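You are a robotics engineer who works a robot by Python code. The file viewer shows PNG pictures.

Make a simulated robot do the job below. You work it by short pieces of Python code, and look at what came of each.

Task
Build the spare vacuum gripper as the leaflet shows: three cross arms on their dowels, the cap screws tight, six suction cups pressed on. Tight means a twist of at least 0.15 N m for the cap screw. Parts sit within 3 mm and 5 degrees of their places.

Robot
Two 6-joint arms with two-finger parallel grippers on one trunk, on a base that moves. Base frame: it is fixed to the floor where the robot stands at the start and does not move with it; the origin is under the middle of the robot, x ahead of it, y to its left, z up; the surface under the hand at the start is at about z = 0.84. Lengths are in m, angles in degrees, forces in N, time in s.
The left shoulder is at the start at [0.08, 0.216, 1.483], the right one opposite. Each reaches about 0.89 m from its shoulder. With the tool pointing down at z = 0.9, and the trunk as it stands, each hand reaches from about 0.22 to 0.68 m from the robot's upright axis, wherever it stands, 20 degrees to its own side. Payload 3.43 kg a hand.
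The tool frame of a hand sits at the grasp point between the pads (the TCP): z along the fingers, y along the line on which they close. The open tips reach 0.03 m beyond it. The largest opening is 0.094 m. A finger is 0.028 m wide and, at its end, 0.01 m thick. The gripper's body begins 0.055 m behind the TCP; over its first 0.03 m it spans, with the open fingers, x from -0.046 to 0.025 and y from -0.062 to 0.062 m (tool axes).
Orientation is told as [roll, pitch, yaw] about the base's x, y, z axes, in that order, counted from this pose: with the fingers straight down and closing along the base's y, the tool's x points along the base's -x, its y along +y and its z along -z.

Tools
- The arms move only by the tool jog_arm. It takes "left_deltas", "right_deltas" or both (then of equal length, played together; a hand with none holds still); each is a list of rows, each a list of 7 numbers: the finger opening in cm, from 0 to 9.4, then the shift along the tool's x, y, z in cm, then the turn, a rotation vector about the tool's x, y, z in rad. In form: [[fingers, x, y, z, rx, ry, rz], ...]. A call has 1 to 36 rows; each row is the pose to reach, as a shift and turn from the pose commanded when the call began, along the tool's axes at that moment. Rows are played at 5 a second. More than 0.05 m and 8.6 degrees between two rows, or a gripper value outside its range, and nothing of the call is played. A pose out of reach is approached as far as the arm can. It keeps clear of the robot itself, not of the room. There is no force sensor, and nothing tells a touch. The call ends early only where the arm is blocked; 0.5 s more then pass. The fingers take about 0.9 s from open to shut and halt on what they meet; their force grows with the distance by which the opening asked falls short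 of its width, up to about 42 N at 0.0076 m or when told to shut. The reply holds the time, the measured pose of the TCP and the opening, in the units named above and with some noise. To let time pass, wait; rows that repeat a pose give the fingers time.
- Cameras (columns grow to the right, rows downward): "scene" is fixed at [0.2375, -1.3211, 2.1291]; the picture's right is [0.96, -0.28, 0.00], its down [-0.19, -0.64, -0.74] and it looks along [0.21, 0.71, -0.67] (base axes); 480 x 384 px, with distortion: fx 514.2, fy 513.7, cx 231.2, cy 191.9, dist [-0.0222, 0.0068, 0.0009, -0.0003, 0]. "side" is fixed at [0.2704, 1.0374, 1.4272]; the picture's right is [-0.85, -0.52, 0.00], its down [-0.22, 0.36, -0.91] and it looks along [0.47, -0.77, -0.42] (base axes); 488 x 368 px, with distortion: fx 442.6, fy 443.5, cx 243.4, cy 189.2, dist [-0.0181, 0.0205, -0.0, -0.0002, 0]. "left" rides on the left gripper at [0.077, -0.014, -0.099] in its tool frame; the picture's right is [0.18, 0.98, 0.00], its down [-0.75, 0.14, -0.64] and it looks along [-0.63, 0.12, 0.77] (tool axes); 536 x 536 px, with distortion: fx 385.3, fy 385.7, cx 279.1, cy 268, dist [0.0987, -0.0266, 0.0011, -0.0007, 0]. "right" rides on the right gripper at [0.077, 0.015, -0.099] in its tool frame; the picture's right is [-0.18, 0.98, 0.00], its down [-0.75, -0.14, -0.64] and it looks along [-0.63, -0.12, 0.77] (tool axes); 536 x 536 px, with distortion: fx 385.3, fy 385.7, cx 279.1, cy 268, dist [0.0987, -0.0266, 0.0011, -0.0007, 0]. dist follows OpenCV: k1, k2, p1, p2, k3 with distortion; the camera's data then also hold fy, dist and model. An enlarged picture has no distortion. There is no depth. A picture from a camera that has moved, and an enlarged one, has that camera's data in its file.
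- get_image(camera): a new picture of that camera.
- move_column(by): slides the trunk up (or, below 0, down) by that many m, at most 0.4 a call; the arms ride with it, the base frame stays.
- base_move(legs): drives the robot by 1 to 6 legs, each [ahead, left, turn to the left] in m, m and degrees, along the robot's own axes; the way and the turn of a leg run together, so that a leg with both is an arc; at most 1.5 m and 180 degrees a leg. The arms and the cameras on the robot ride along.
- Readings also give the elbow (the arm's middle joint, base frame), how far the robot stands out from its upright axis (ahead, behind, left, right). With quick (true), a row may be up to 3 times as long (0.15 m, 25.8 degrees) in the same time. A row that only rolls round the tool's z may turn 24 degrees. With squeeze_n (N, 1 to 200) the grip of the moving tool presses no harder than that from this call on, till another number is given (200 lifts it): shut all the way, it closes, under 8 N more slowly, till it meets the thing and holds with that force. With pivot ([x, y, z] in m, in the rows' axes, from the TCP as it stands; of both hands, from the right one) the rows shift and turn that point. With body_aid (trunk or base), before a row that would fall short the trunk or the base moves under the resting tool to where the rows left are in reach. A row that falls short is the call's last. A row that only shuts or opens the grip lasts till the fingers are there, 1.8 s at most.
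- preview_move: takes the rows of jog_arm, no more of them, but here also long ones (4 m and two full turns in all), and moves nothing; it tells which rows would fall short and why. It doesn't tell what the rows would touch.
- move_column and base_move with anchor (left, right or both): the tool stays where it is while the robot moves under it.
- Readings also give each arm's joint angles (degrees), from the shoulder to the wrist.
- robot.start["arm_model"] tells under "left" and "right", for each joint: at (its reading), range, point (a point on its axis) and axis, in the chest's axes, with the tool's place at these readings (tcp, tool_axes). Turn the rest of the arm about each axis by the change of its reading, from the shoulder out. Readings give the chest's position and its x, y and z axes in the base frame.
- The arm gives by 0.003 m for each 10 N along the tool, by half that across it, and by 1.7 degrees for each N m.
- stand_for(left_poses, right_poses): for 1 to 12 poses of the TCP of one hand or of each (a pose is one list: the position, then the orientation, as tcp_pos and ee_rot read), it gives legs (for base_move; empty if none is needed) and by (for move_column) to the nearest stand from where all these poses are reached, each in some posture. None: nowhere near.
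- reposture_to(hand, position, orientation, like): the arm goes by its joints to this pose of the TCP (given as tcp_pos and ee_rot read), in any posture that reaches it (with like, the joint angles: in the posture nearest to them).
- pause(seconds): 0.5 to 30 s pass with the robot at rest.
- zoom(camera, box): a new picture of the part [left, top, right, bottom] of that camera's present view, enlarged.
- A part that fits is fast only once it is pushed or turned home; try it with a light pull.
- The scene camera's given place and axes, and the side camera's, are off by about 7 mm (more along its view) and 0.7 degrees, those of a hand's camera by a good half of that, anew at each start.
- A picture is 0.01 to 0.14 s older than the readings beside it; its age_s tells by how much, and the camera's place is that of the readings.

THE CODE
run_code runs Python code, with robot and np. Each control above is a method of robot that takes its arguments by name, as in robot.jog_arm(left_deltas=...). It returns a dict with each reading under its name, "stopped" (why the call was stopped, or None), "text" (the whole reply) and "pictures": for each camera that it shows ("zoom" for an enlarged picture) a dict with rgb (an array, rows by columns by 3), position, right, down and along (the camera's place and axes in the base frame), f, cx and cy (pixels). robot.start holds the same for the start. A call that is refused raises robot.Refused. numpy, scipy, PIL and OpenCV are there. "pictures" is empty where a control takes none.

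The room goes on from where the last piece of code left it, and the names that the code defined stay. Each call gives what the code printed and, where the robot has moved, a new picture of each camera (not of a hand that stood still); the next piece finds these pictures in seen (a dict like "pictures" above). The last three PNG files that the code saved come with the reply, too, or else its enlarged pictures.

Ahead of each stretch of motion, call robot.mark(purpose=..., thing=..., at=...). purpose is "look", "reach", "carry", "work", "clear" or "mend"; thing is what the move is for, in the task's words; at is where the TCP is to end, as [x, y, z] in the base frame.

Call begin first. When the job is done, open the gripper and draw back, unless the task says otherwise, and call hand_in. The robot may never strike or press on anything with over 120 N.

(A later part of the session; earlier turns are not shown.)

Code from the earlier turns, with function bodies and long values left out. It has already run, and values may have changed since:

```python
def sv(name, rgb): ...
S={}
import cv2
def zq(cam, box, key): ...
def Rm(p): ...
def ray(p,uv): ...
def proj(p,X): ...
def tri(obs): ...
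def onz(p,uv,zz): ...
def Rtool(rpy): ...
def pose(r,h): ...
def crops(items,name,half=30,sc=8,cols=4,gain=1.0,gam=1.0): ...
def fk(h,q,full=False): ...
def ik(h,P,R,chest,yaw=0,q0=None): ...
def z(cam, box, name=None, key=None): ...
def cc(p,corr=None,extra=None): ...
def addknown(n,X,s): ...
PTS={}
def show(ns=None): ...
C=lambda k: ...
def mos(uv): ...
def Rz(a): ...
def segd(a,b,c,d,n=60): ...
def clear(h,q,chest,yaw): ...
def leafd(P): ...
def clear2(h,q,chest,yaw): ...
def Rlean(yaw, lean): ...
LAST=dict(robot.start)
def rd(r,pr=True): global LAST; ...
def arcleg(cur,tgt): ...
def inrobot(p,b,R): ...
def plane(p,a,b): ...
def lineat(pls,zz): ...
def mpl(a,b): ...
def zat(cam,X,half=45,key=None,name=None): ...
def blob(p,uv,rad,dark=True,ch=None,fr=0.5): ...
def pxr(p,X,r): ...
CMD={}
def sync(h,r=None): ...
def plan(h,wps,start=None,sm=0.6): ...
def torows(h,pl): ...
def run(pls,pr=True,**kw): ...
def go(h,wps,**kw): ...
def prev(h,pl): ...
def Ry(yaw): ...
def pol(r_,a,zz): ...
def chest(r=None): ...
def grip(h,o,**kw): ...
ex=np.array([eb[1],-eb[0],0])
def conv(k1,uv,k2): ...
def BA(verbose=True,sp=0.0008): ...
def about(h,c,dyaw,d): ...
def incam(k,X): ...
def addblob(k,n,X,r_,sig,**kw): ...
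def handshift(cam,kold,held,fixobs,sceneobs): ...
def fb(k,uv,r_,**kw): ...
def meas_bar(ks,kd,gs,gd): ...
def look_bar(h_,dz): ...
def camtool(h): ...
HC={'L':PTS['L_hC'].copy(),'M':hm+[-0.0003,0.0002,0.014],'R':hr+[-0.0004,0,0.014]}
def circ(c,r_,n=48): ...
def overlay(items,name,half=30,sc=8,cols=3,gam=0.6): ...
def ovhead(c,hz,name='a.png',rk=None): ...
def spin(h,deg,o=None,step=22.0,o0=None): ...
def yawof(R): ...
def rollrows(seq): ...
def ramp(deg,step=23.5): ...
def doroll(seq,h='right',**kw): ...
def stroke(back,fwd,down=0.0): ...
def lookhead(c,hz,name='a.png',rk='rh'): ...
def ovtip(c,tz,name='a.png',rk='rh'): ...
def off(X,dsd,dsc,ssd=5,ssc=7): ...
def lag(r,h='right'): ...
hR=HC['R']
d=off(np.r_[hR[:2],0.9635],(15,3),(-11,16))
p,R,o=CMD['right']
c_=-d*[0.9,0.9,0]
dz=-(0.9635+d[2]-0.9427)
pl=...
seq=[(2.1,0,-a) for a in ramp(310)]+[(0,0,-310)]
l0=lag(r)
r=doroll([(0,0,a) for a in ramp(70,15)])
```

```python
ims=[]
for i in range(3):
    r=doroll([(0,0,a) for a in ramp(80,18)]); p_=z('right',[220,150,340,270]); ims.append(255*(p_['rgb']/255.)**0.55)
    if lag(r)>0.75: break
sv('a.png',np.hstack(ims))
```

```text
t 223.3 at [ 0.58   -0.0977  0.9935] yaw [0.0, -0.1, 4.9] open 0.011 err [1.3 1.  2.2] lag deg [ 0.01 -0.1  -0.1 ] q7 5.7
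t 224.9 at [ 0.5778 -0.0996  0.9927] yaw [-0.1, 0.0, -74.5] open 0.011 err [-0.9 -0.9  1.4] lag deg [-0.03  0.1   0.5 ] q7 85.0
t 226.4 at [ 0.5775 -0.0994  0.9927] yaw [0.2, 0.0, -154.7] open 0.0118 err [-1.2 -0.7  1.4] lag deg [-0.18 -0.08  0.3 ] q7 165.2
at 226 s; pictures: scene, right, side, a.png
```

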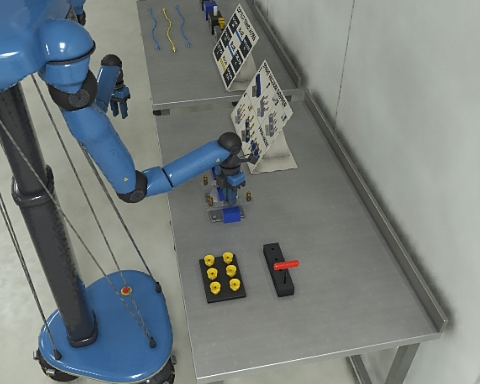

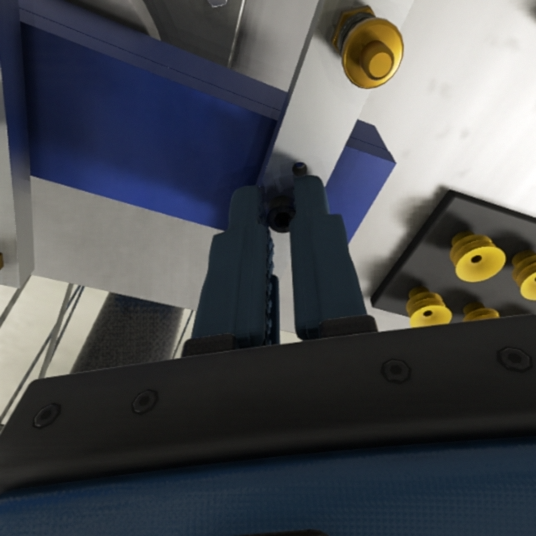

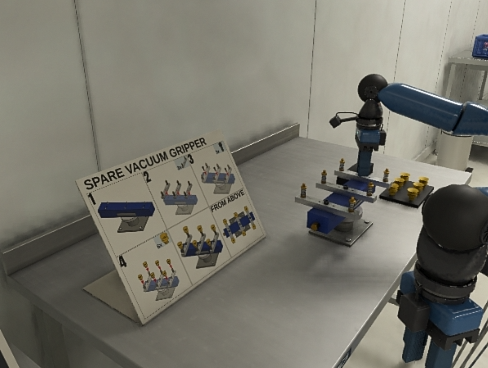

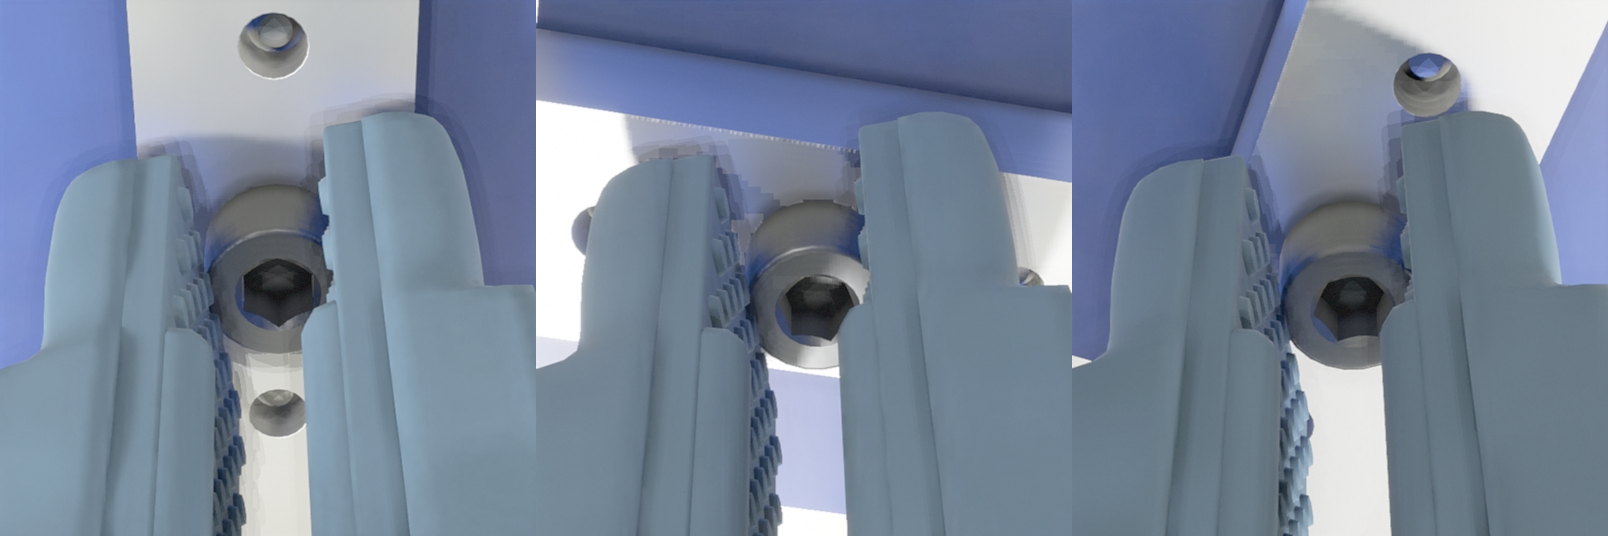

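```python
r=grip('right',2.1); print('lag open',lag(r))
seq=[(2.1,0,-a) for a in ramp(260)]+[(0,0,-260)]
r=doroll(seq); q0_=r['right_joint angles'][6]; tot=0; ims=[255*(z('right',[220,150,340,270])['rgb']/255.)**0.55]
for i in range(5):
    r=doroll([(0,0,4)]); tot+=4; print('   joint lag',round(tot-(r['right_joint angles'][6]-q0_),2))
    if lag(r)>0.75: break
ims.append(255*(z('right',[220,150,340,270])['rgb']/255.)**0.55); sv('a.png',np.hstack(ims))
```

```text
right at [ 0.577  -0.0991  0.9931] [0.2, 0.0, -154.7] open 0.0208 err mm [-1.7 -0.4  1.8] deg [-0.18 -0.08  0.3 ] q [-10.5, 9.6, 0.0, 95.2, -0.2, -104.8, 165.2] chest z 1.5035 t 227.3
["right joints allow a turn about the tool's z of: [0.0, -330.0]"]
lag open 0.29999969538224636
t 230.7 at [ 0.5775 -0.0986  0.9931] yaw [0.2, 0.0, 105.4] open 0.0107 err [-1.2  0.1  1.8] lag deg [-0.05  0.19  0.4 ] q7 -94.9
t 231.3 at [ 0.5775 -0.0988  0.9931] yaw [-0.1, 0.2, 101.7] open 0.0107 err [-1.2 -0.1  1.8] lag deg [-0.18 -0.14  0.7 ] q7 -91.2
   joint lag 0.3
t 231.8 at [ 0.5776 -0.099   0.9931] yaw [0.0, 0.0, 97.7] open 0.0111 err [-1.1 -0.3  1.8] lag deg [0.  0.  0.7] q7 -87.2
   joint lag 0.3
t 232.3 at [ 0.5776 -0.099   0.9931] yaw [0.2, 0.2, 94.1] open 0.0116 err [-1.1 -0.3  1.8] lag deg [-0.21  0.19  1.1 ] q7 -83.4
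   joint lag 0.5
at 232 s; pictures: scene, right, side, a.png
```

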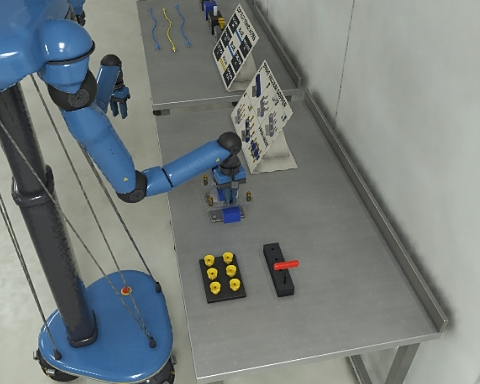

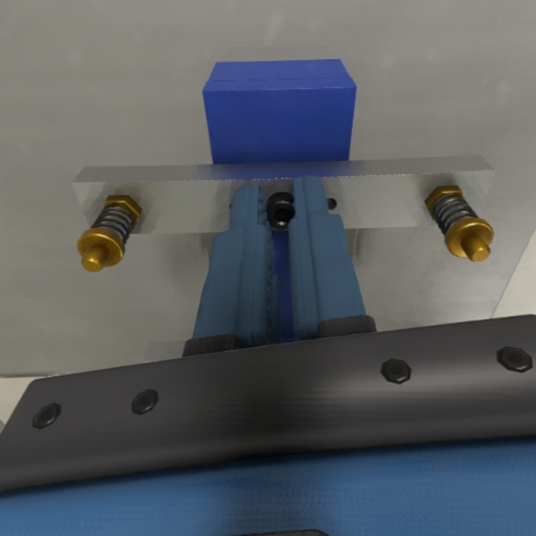

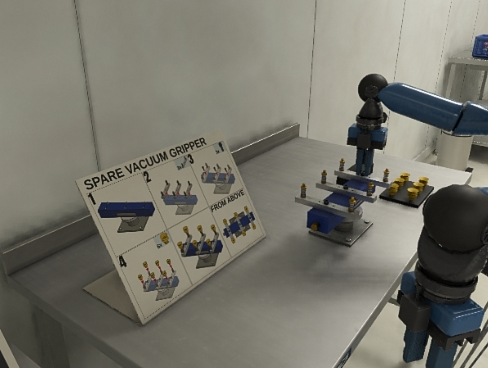

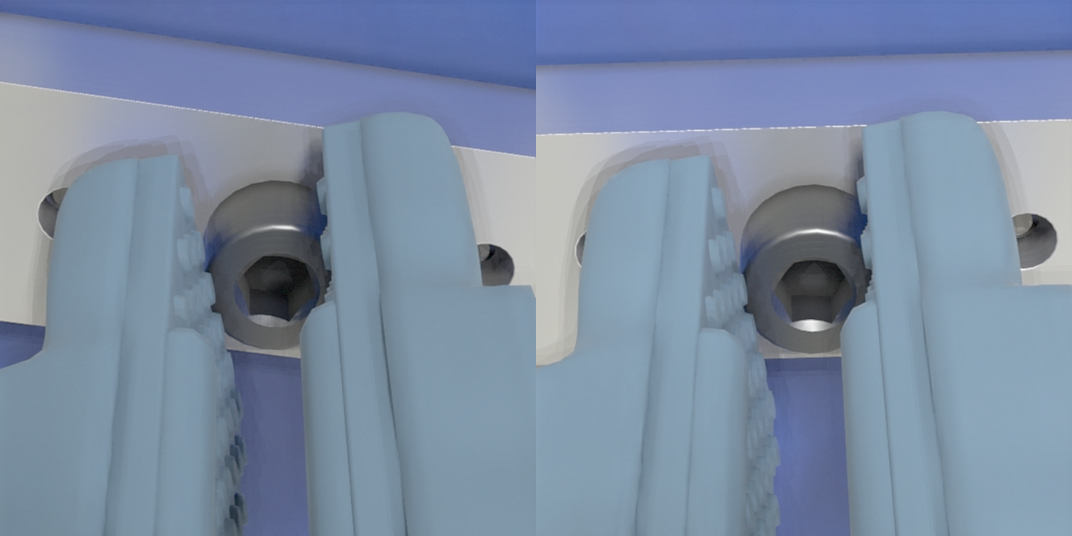

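```python
S['sd_u']=S['sd_cups']; zat('scene',[PTS['cupNL'],PTS['cupFR']],40,'sc_u')
c=PTS['cupNL']
def cupls(b,top=0.029): b=np.array(b); return [circ(b,0.008),circ(b+[0,0,0.009],0.008),circ(b+[0,0,top],0.0155),circ(b+[0,0,0.0185],0.014),circ(b+[0,0,0.0125],0.014)]
b=np.r_[c[:2],0.852]
overlay([('sd_u',b+[0,0,0.015],cupls(b),5),('sc_u',b+[0,0,0.015],cupls(b),6)],'a.png')
STEM={}
for n,c_ in HC.items():
    for s_,sg in (('N',-1),('F',1)): STEM[n+s_]=np.r_[(c_+sg*0.0636*ex)[:2],0.9586]
zat('side',[STEM['LN']+[0,0,0.03],STEM['LF']+[0,0,0.03]],40,'sd_u'); zat('scene',[STEM['LN']+[0,0,0.03],STEM['LF']+[0,0,0.03]],40,'sc_u')
def stemls(s_): return [circ(s_+[0,0,0.0357],0.002),circ(s_+[0,0,0.0267],0.0065),circ(s_+[0,0,0.0267],0.003)]
overlay([(k,STEM[n]+[0,0,0.028],stemls(STEM[n]),8) for n in('LN','LF') for k in('sd_u','sc_u')],'b.png',half=22,cols=4)
```

```text
at 232 s; pictures: a.png, b.png
```

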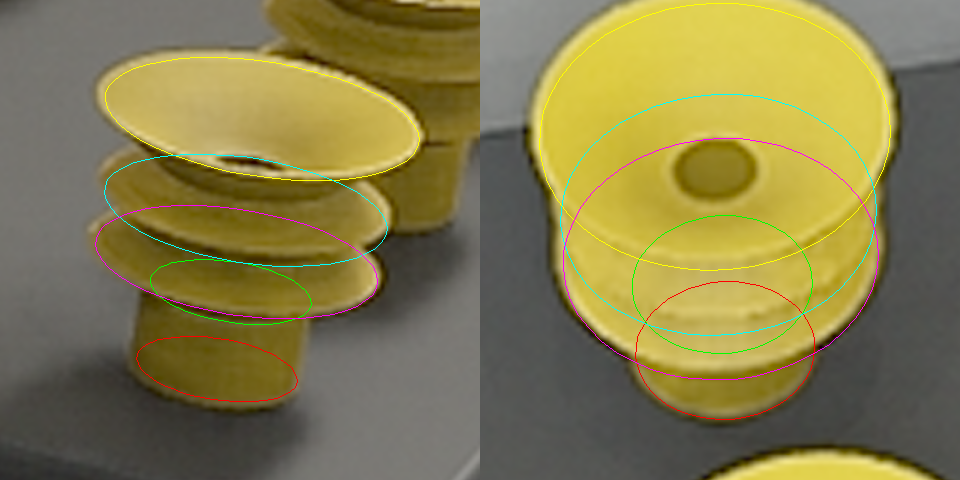

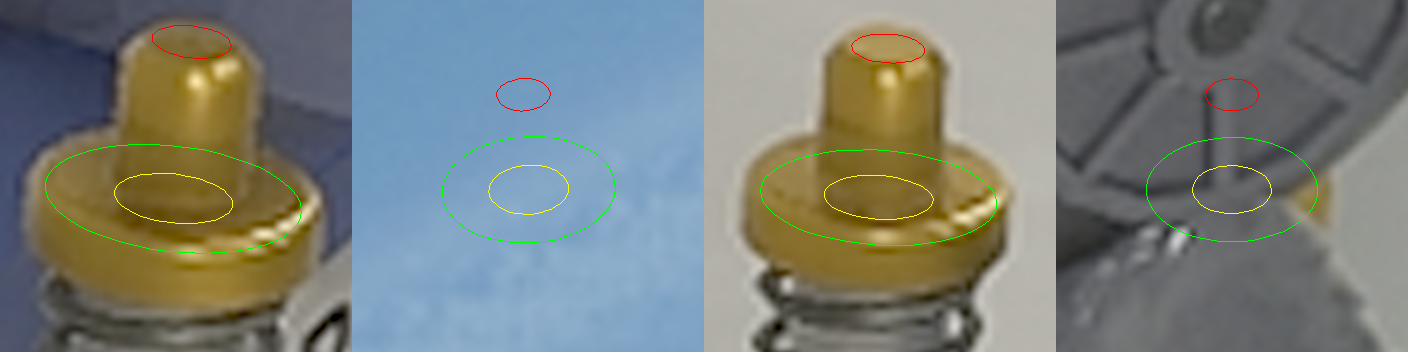

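```python
p,R,_=CMD['right']
robot.mark(purpose='clear',thing='third cap screw',at=(p+[0,0,0.025]).tolist())
r=grip('right',2.4); print('lag open',lag(r))
ZG=0.891
cp=PTS['cupFL']; robot.mark(purpose='reach',thing='suction cup',at=[cp[0],cp[1],ZG])
wps=[(p+[0,-0.003,0.022],Ry(92),2.6,0.02),([0.57,-0.16,1.012],Ry(88),3.6),([cp[0]+0.004,cp[1]+0.012,0.95],Ry(85),4.4),([cp[0],cp[1],0.92],Ry(85),4.4,0.025),([cp[0],cp[1],ZG],Ry(85),4.4,0.016)]
pl=plan('right',wps,sm=0.5); t=prev('right',pl); print(len(pl),t,[p.round(3).tolist() for p,R,o in pl])
if t.startswith('every'):
    r=run({'right':pl}); z('right',[190,130,390,330],'a.png','rc0')
    r=grip('right',0); z('right',[190,130,390,330],'b.png','rc1')
    zat('side',[hR+[0,0,0.016]],40,'sd_u'); zat('scene',[hR+[0,0,0.016]],40,'sc_u'); ovhead(hR,0.0,'c.png')
```

```text
right at [ 0.5791 -0.099   0.9931] [0.1, 0.2, 93.4] open 0.0242 err mm [ 0.4 -0.3  1.8] deg [-0.21  0.09  0.4 ] q [-10.5, 9.8, 0.0, 95.0, -0.2, -104.8, -82.8] chest z 1.5035 t 233.7
["right joints allow a turn about the tool's z of: [250.0, -90.0]"]
lag open 0.39982495937855905
11 every row is in reach [[0.579, -0.1, 0.999], [0.578, -0.109, 1.01], [0.573, -0.138, 1.012], [0.564, -0.171, 1.003], [0.552, -0.199, 0.985], [0.539, -0.226, 0.966], [0.529, -0.248, 0.946], [0.525, -0.258, 0.926], [0.524, -0.261, 0.909], [0.524, -0.261, 0.897], [0.524, -0.261, 0.891]]
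right at [ 0.5241 -0.261   0.8935] [0.1, 0.1, 85.3] open 0.0443 err mm [ 0.2 -0.1  2.5] deg [-0.09  0.11  0.3 ] q [13.9, 1.6, 0.0, 86.9, -0.1, -88.7, -99.1] chest z 1.5035 t 236.4
["right joints allow a turn about the tool's z of: [270.0, -70.0]"]
right at [ 0.5245 -0.2611  0.8935] [0.2, 0.1, 85.3] open 0.0291 err mm [ 0.6 -0.2  2.5] deg [-0.08  0.21  0.3 ] q [13.9, 1.7, 0.0, 86.8, -0.1, -88.7, -99.1] chest z 1.5035 t 238.0
["right joints allow a turn about the tool's z of: [270.0, -70.0]"]
at 238 s; pictures: scene, right, side, a.png, b.png, c.png
```

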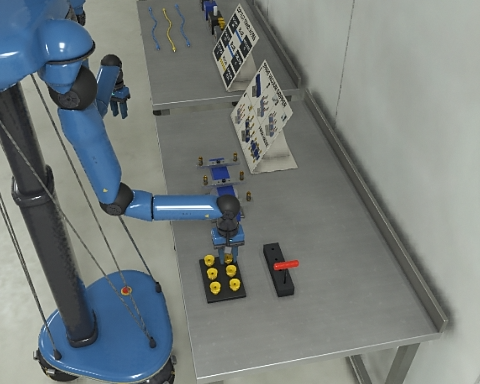

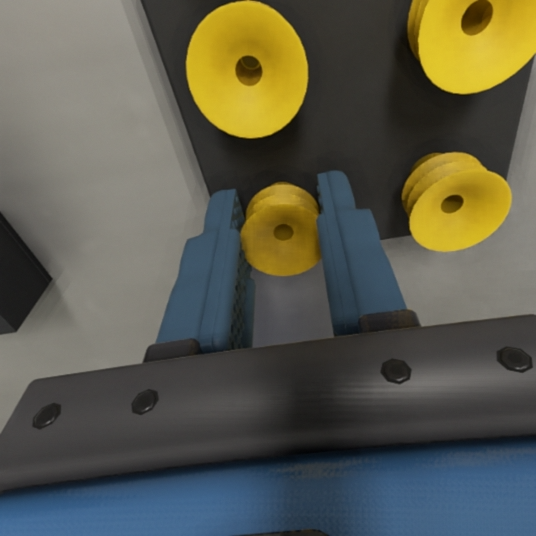

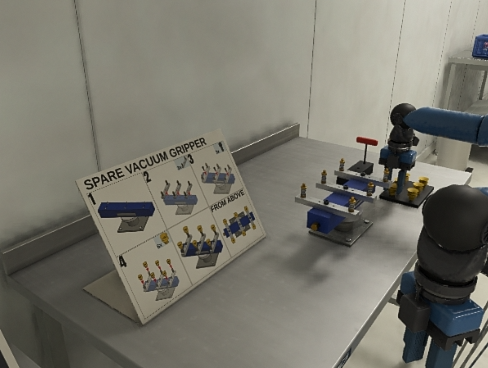

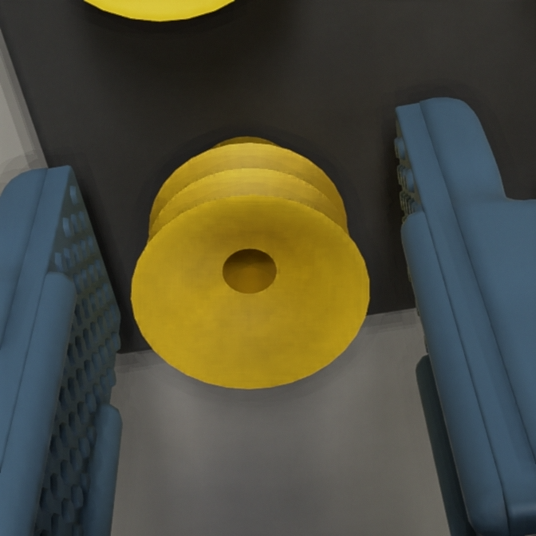

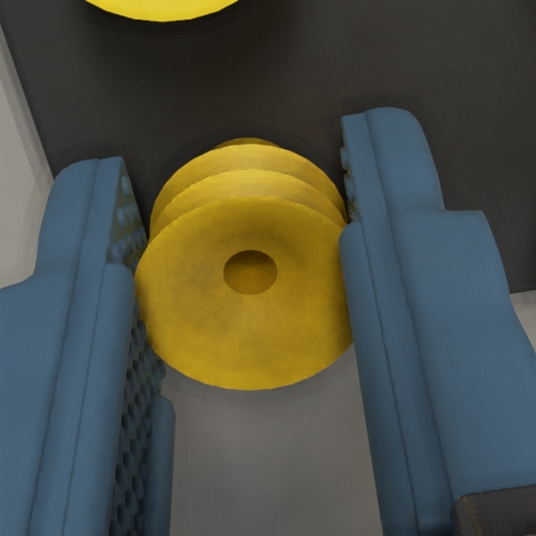

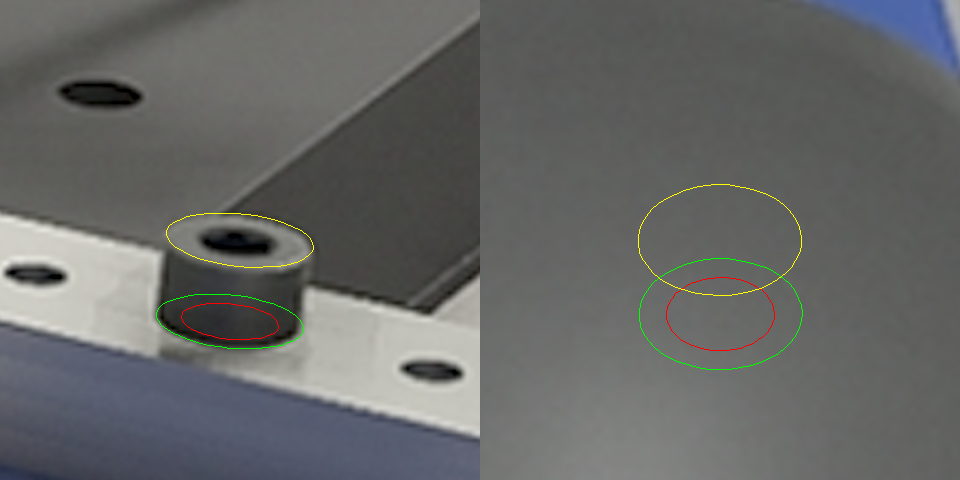

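```python
ZTIP=0.9946; ZSEAT=0.9861
def ovcup(st_,bz,name='a.png',rk='rc'):
    s_=STEM[st_]; zat('side',[s_+[0,0,0.04]],40,'sd_u'); zat('scene',[s_+[0,0,0.04]],40,'sc_u'); z('right',[190,130,390,330],None,rk)
    b=np.r_[s_[:2],bz]; ls=[circ(s_+[0,0,0.0275],0.0075),circ(b,0.0085),circ(b+[0,0,0.030],0.016),circ(b+[0,0,0.0128],0.0145)]
    overlay([('sd_u',b+[0,0,0.008],ls,4),('sc_u',b+[0,0,0.008],ls,5),(rk,b+[0,0,0.012],ls,1.2)],name)
def carry_cup(st_,via,zh=1.038):
    s_=STEM[st_]; robot.mark(purpose='carry',thing='suction cup',at=[s_[0],s_[1],1.027]); p=CMD['right'][0]
    wps=[(p+[0,0,0.04],None,0,0.022)]+[(v,Ry(90),0) for v in via]+[([s_[0],s_[1],zh],Ry(92),0,0.022)]
    pl=plan('right',wps,sm=0.5); t=prev('right',pl); print(len(pl),t,[p.round(3).tolist() for p,R,o in pl])
    if t.startswith('every'): return run({'right':pl})
r=carry_cup('LF',[[0.555,-0.195,1.015],[0.583,-0.09,1.032],[0.61,0.04,1.04],[0.645,0.095,1.042]])
ovcup('LF',0.998)
```

```text
15 every row is in reach [[0.524, -0.261, 0.9], [0.524, -0.26, 0.919], [0.529, -0.25, 0.944], [0.54, -0.227, 0.974], [0.551, -0.203, 1.002], [0.561, -0.171, 1.018], [0.571, -0.133, 1.025], [0.581, -0.095, 1.031], [0.59, -0.057, 1.034], [0.598, -0.018, 1.036], [0.607, 0.021, 1.039], [0.621, 0.057, 1.041], [0.641, 0.088, 1.041], [0.654, 0.107, 1.039], [0.66, 0.114, 1.038]]
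right at [0.6594 0.1155 1.0387] [-0.2, 0.2, 92.2] open 0.0291 err mm [-0.2  1.1  0.7] deg [-0.19 -0.21  0.2 ] q [-30.6, 36.9, 0.0, 61.2, -0.2, -98.0, -61.5] chest z 1.5035 t 241.5
["right joints allow a turn about the tool's z of: [230.0, -110.0]"]
at 241 s; pictures: scene, right, side, a.png
```

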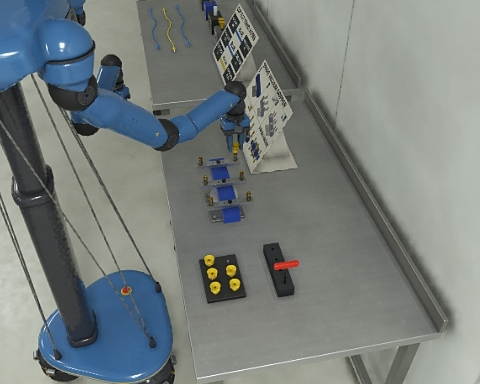

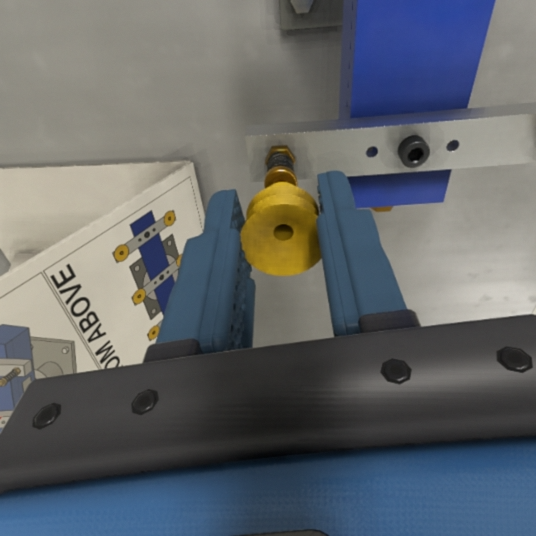

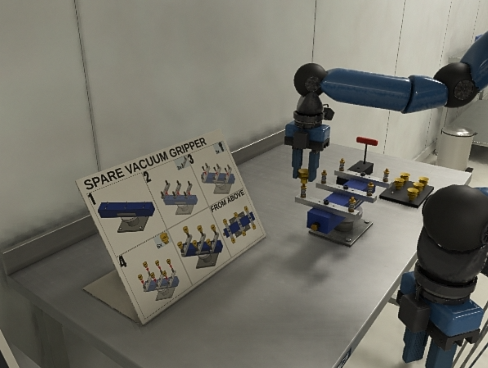

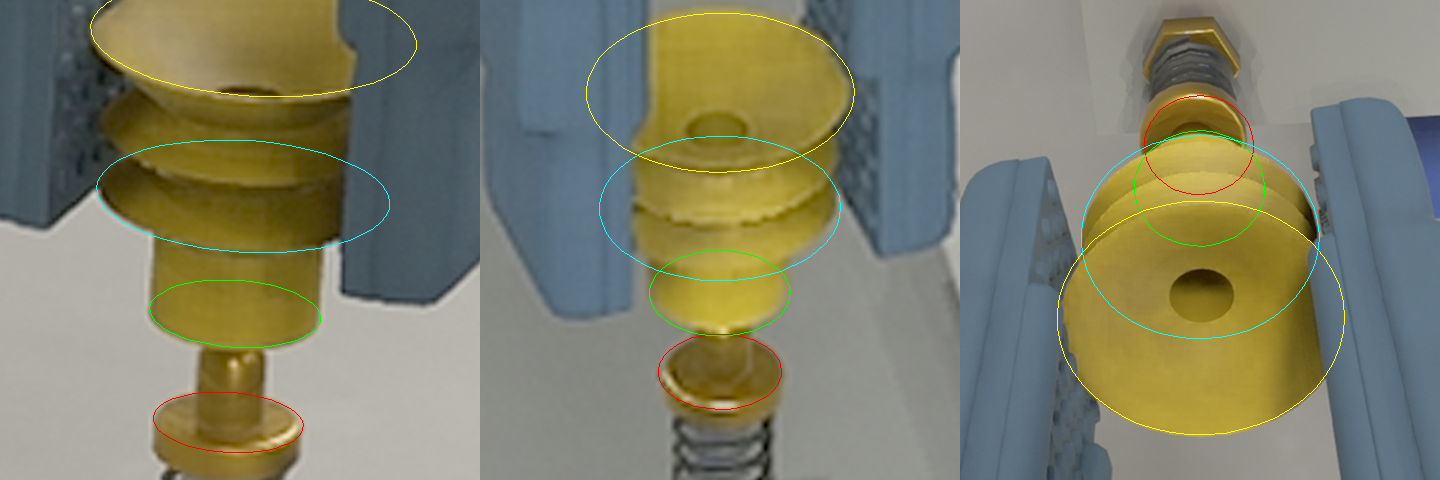

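```python
d=off(np.r_[STEM['LF'][:2],0.998],(2,2),(-2,-5),4,5)
p,R,o=CMD['right']; c_=-d*[0.9,0.9,0]; P0_=p+c_
robot.mark(purpose='work',thing='suction cup',at=[STEM['LF'][0],STEM['LF'][1],1.027])
r=run({'right':[(P0_+[0,0,v],R,0) for v in (-0.001,-0.0035,-0.007,-0.0105,-0.0135,-0.0155)]})
ovcup('LF',ZSEAT)
```

```text
offset mm [-0.27  0.59  0.21] [0.0002, 0.0002]
right at [0.6598 0.1153 1.0263] [-0.1, 0.1, 92.2] open 0.0291 err mm [-0.   1.5  3.8] deg [-0.1 -0.1  0.2] q [-30.5, 37.2, 0.0, 58.5, -0.1, -95.7, -61.6] chest z 1.5036 t 242.8
["right joints allow a turn about the tool's z of: [230.0, -110.0]"]
at 243 s; pictures: scene, right, side, a.png
```

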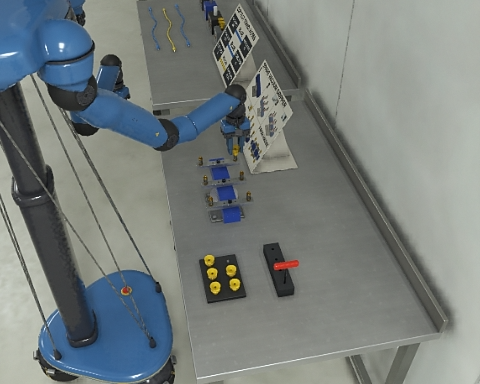

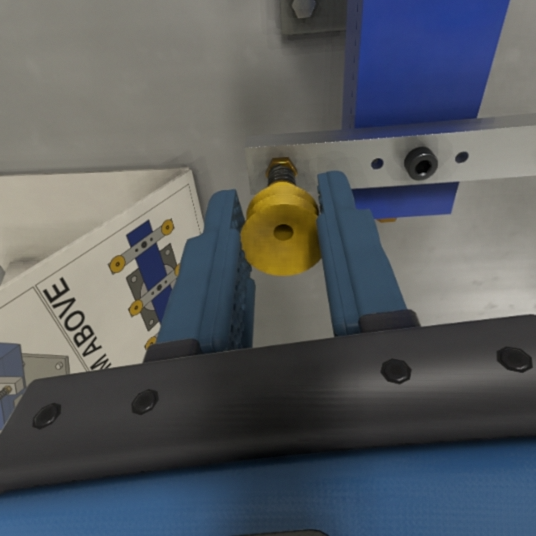

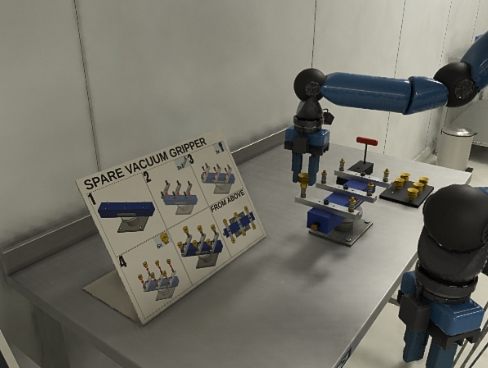

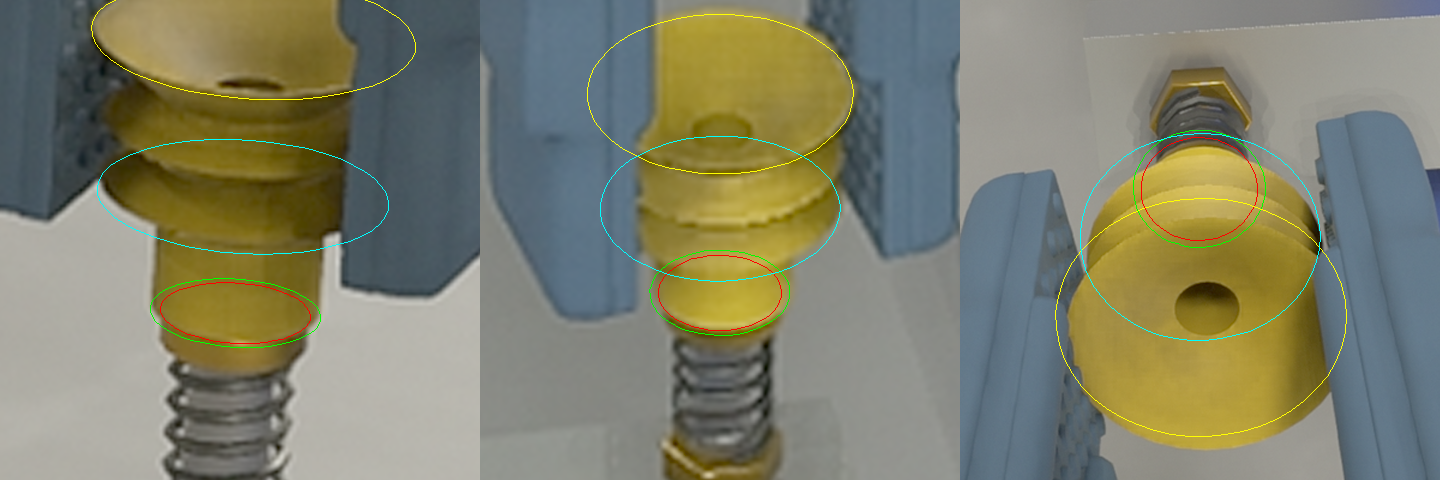

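```python
p,R,o=CMD['right']
r=run({'right':[(np.r_[p[:2],v],R,0) for v in (1.0255,1.0276)]})
ovcup('LF',ZSEAT)
```

```text
right at [0.6598 0.1153 1.0264] [-0.1, 0.1, 92.2] open 0.0291 err mm [-0.   1.5 -1.2] deg [-0.1 -0.1  0.2] q [-30.5, 36.8, 0.0, 59.3, -0.2, -96.1, -61.6] chest z 1.5033 t 243.4
["right joints allow a turn about the tool's z of: [230.0, -110.0]"]
at 243 s; pictures: scene, side, a.png
```

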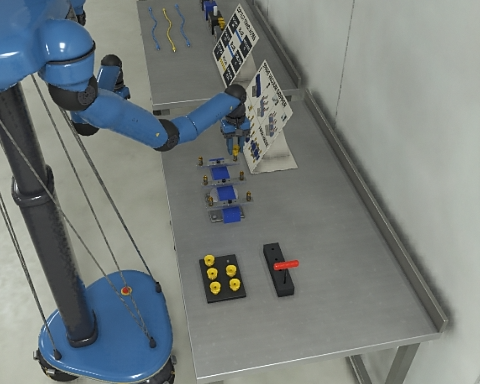

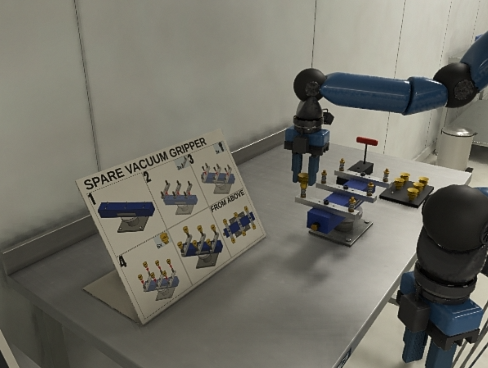

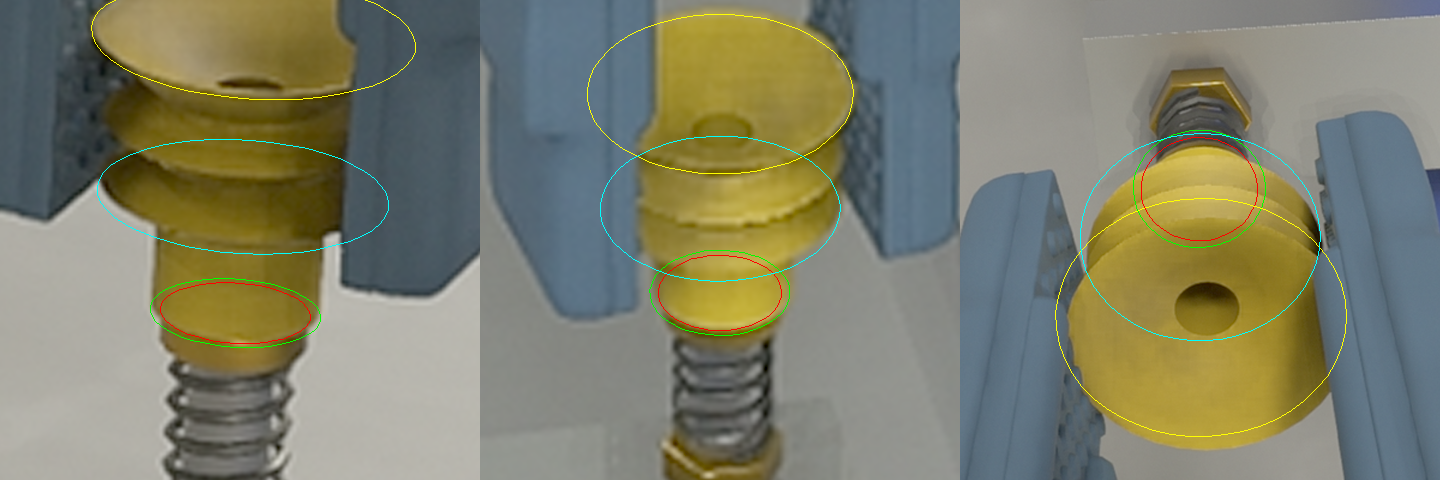

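```python
before={k:S[k] for k in('sd_u','sc_u','rc')}
p,R,o=CMD['right']
r=run({'right':[(np.r_[p[:2],v],R,0) for v in (1.024,1.0205,1.018)]})
ovcup('LF',ZSEAT)
def shift(pa,pb,X,half):
    u,v=proj(cc(pa),X)[0].astype(int); A_=pa['rgb'][v-half:v+half,u-half:u+half].astype(np.float32).mean(2); B_=pb['rgb'][v-half:v+half,u-half:u+half].astype(np.float32).mean(2)
    w=np.eye(2,3,dtype=np.float32); _,w=cv2.findTransformECC(A_,B_,w,cv2.MOTION_TRANSLATION); return w[:,2]
for k in ('sd_u','sc_u'): print(k,'cup px',shift(before[k],S[k],STEM['LF']+[0,0,0.046],20),'nut px',shift(before[k],S[k],STEM['LF']+[0,0,0.006],16))
crops([(S['sd_u'],proj(C('sd_u'),STEM['LF']+[0,0,0.026])[0]),(S['sd_u'],proj(C('sd_u'),STEM['LN']+[0,0,0.026])[0])],'b.png',half=30,sc=8,gam=0.6)
```

```text
right at [0.6597 0.1153 1.0263] [-0.2, 0.1, 92.2] open 0.0291 err mm [-0.1  1.5  8.3] deg [-0.09 -0.2   0.2 ] q [-30.5, 37.3, 0.0, 58.2, -0.2, -95.5, -61.6] chest z 1.5042 t 244.2
["right joints allow a turn about the tool's z of: [230.0, -110.0]"]
sd_u cup px [0.0701 0.0374] nut px [-0.0029  0.0204]
sc_u cup px [-0.0019  0.0463] nut px [-0.0092 -0.0117]
at 244 s; pictures: scene, side, a.png, b.png
```

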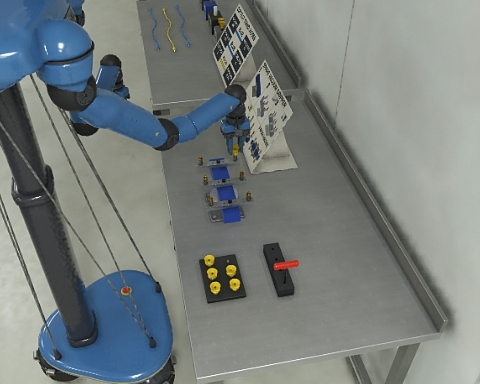

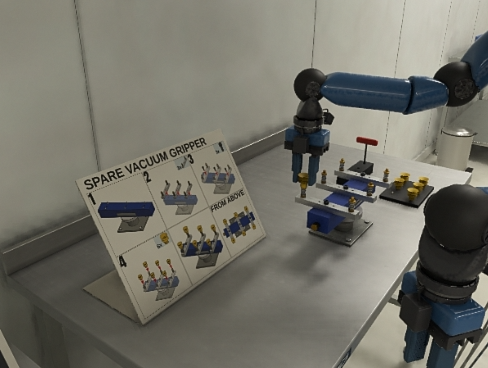

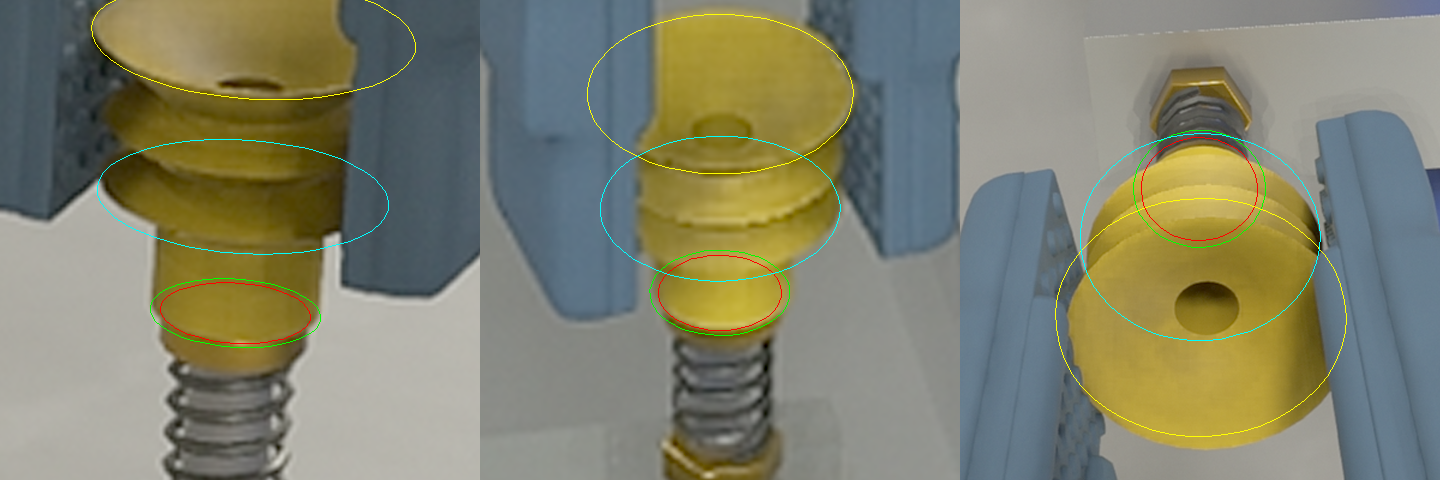

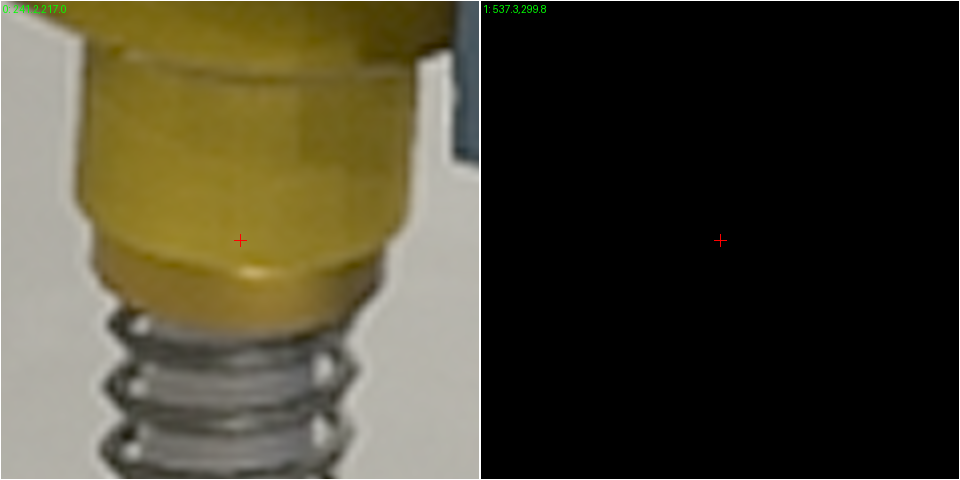

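```python
ZSEAT=0.9866
def release(zn=1.0256):
    p,R,o=CMD['right']; q=np.r_[p[:2],zn]
    robot.mark(purpose='clear',thing='suction cup',at=[p[0],p[1]-0.04,1.038])
    return run({'right':[(q,R,0),(q,R,4.4)]},pr=False)
def fetch(cn,via):
    cp=PTS[cn]; p,R,o=CMD['right']; robot.mark(purpose='reach',thing='suction cup',at=[cp[0],cp[1],ZG])
    wps=[(np.r_[(p+0.012*R[:,0])[:2],1.034],R,4.4,0.02),(np.r_[(p+0.05*R[:,0])[:2],1.038],R,4.4,0.032)]+[(v,Ry(88),4.4) for v in via]+[([cp[0]+0.002,cp[1]+0.012,0.95],Ry(85),4.4),([cp[0],cp[1],0.92],Ry(85),4.4,0.025),([cp[0],cp[1],ZG],Ry(85),4.4,0.016)]
    pl=plan('right',wps,sm=0.4); t=prev('right',pl); print(len(pl),t,[p.round(3).tolist() for p,R,o in pl])
    if not t.startswith('every'): return None
    r=run({'right':pl}); r=grip('right',0); z('right',[190,130,390,330],'b.png','rc1'); return r
r=release(); print(r['right_opening'])
r=fetch('cupNL',[[0.52,-0.14,1.035]])
if r and 0.026<r['right_opening']<0.032:
    r=carry_cup('LN',[[0.475,-0.19,1.0],[0.472,-0.09,1.032],[0.485,0.04,1.039],[0.517,0.10,1.04]]); ovcup('LN',0.998)
```

```text
0.0436
17 every row is in reach [[0.66, 0.108, 1.03], [0.661, 0.087, 1.035], [0.655, 0.056, 1.038], [0.634, 0.025, 1.037], [0.613, -0.007, 1.037], [0.591, -0.038, 1.036], [0.569, -0.07, 1.036], [0.547, -0.101, 1.036], [0.526, -0.132, 1.034], [0.509, -0.161, 1.018], [0.495, -0.189, 0.995], [0.481, -0.216, 0.973], [0.468, -0.241, 0.95], [0.465, -0.252, 0.928], [0.464, -0.256, 0.91], [0.464, -0.256, 0.897], [0.464, -0.256, 0.891]]
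right at [ 0.4658 -0.2571  0.891 ] [0.3, 0.3, 85.2] open 0.0436 err mm [ 1.6 -1.2  0. ] deg [-0.27  0.32  0.2 ] q [15.6, -7.6, 0.0, 96.6, -0.2, -89.0, -100.6] chest z 1.5034 t 249.0
["right joints allow a turn about the tool's z of: [270.0, -70.0]"]
right at [ 0.4655 -0.2561  0.892 ] [0.2, 0.4, 85.2] open 0.0295 err mm [ 1.3 -0.2  1. ] deg [-0.38  0.23  0.2 ] q [15.6, -7.7, 0.0, 96.7, -0.3, -88.9, -100.6] chest z 1.5034 t 250.0
["right joints allow a turn about the tool's z of: [270.0, -70.0]"]
15 every row is in reach [[0.464, -0.256, 0.9], [0.464, -0.255, 0.918], [0.466, -0.244, 0.942], [0.47, -0.219, 0.97], [0.474, -0.19, 0.995], [0.474, -0.156, 1.011], [0.473, -0.119, 1.023], [0.473, -0.081, 1.031], [0.477, -0.042, 1.035], [0.481, -0.004, 1.037], [0.487, 0.035, 1.039], [0.501, 0.07, 1.039], [0.517, 0.1, 1.04], [0.528, 0.118, 1.039], [0.533, 0.125, 1.038]]
right at [0.533  0.126  1.0386] [0.1, 0.0, 92.2] open 0.0295 err mm [0.2 1.  0.6] deg [-0.   0.1  0.2] q [-39.7, 19.7, 0.0, 89.5, 0.0, -109.3, -52.5] chest z 1.5034 t 253.4
["right joints allow a turn about the tool's z of: [220.0, -120.0]"]
at 253 s; pictures: scene, right, side, b.png, a.png
```

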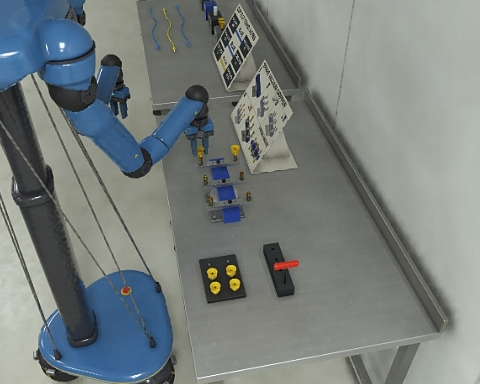

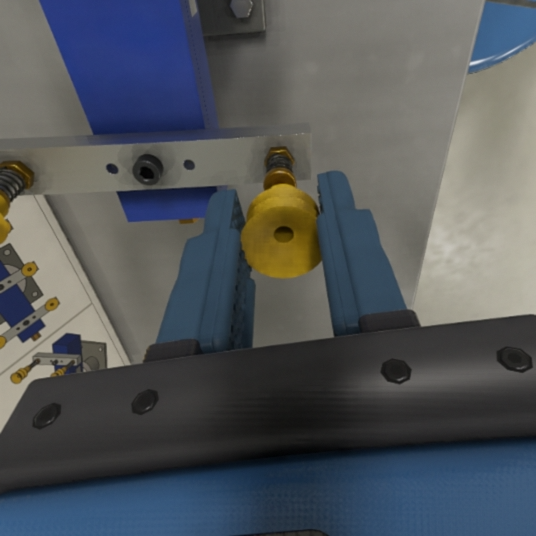

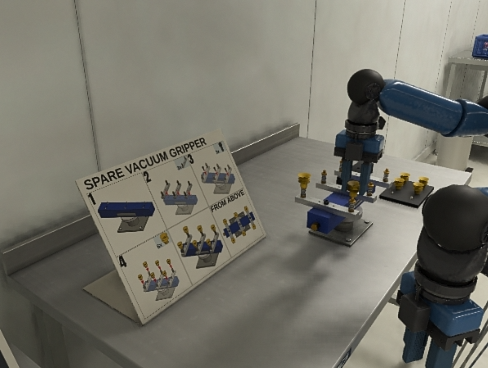

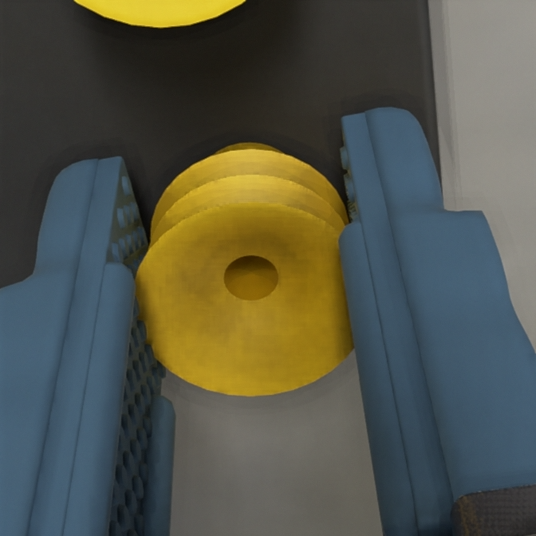

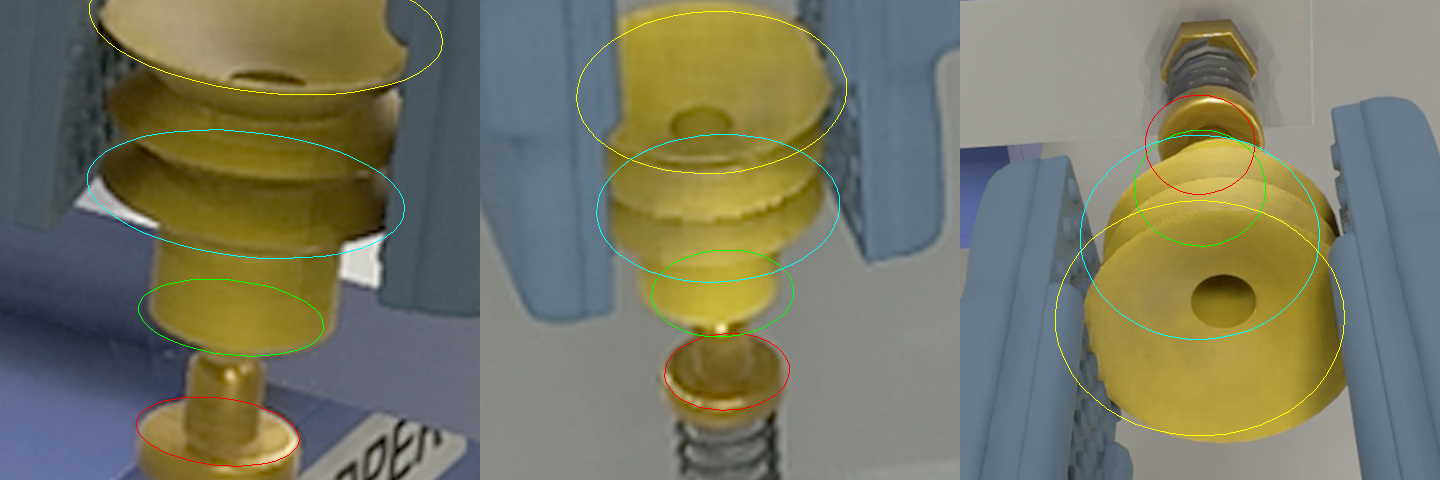

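```python
def press(st_,dsd,dsc,bz=0.998):
    s_=STEM[st_]; d=off(np.r_[s_[:2],bz],dsd,dsc,4,5)
    p,R,o=CMD['right']; P0_=p-d*[0.95,0.95,0]; h_=bz+d[2]-ZSEAT; zc=p[2]-h_; z0=LAST['right_tcp_pos'][2]
    robot.mark(purpose='work',thing='suction cup',at=[s_[0],s_[1],zc])
    r=run({'right':[(P0_+[0,0,-v],R,0) for v in (0.0005,0.002,0.005,0.0085,h_,h_+0.003,h_+0.0055)]})
    print('sank',round(z0-r['right_tcp_pos'][2],4),'of',round(h_,4)); ovcup(st_,ZSEAT,'a.png')
    if z0-r['right_tcp_pos'][2]<h_-0.0025: return r,zc,False
    bef={k:S[k] for k in('sd_u','sc_u')}; z1=r['right_tcp_pos'][2]
    r=run({'right':[(np.r_[P0_[:2],v],R,0) for v in (zc-0.001,zc+0.0018)]}); ovcup(st_,ZSEAT,'a.png')
    print('pull: rose',round(r['right_tcp_pos'][2]-z1,4),[shift(bef[k],S[k],s_+[0,0,0.042],18).round(2) for k in bef])
    return r,zc,True
r,zc,ok=press('LN',(10,-4),(-13.5,-13))
```

```text
offset mm [-1.29  1.32  1.26] [0.0, 0.0]
right at [0.532  0.1244 1.026 ] [-0.2, 0.0, 92.3] open 0.0295 err mm [-2.   0.7  6.2] deg [ 0.01 -0.2   0.3 ] q [-39.4, 19.4, 0.0, 87.5, -0.1, -106.8, -52.8] chest z 1.5037 t 254.9
["right joints allow a turn about the tool's z of: [220.0, -120.0]"]
sank 0.0126 of 0.0127
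right at [0.5321 0.1245 1.026 ] [-0.1, 0.0, 92.3] open 0.0295 err mm [-1.9  0.8 -1.1] deg [ 0.  -0.1  0.3] q [-39.5, 19.2, 0.0, 88.0, 0.0, -107.2, -52.7] chest z 1.5038 t 255.5
["right joints allow a turn about the tool's z of: [220.0, -120.0]"]
pull: rose 0.0 [array([-0.25,  0.02], dtype=float32), array([ 0.02, -0.13], dtype=float32)]
at 256 s; pictures: scene, right, side, a.png
```

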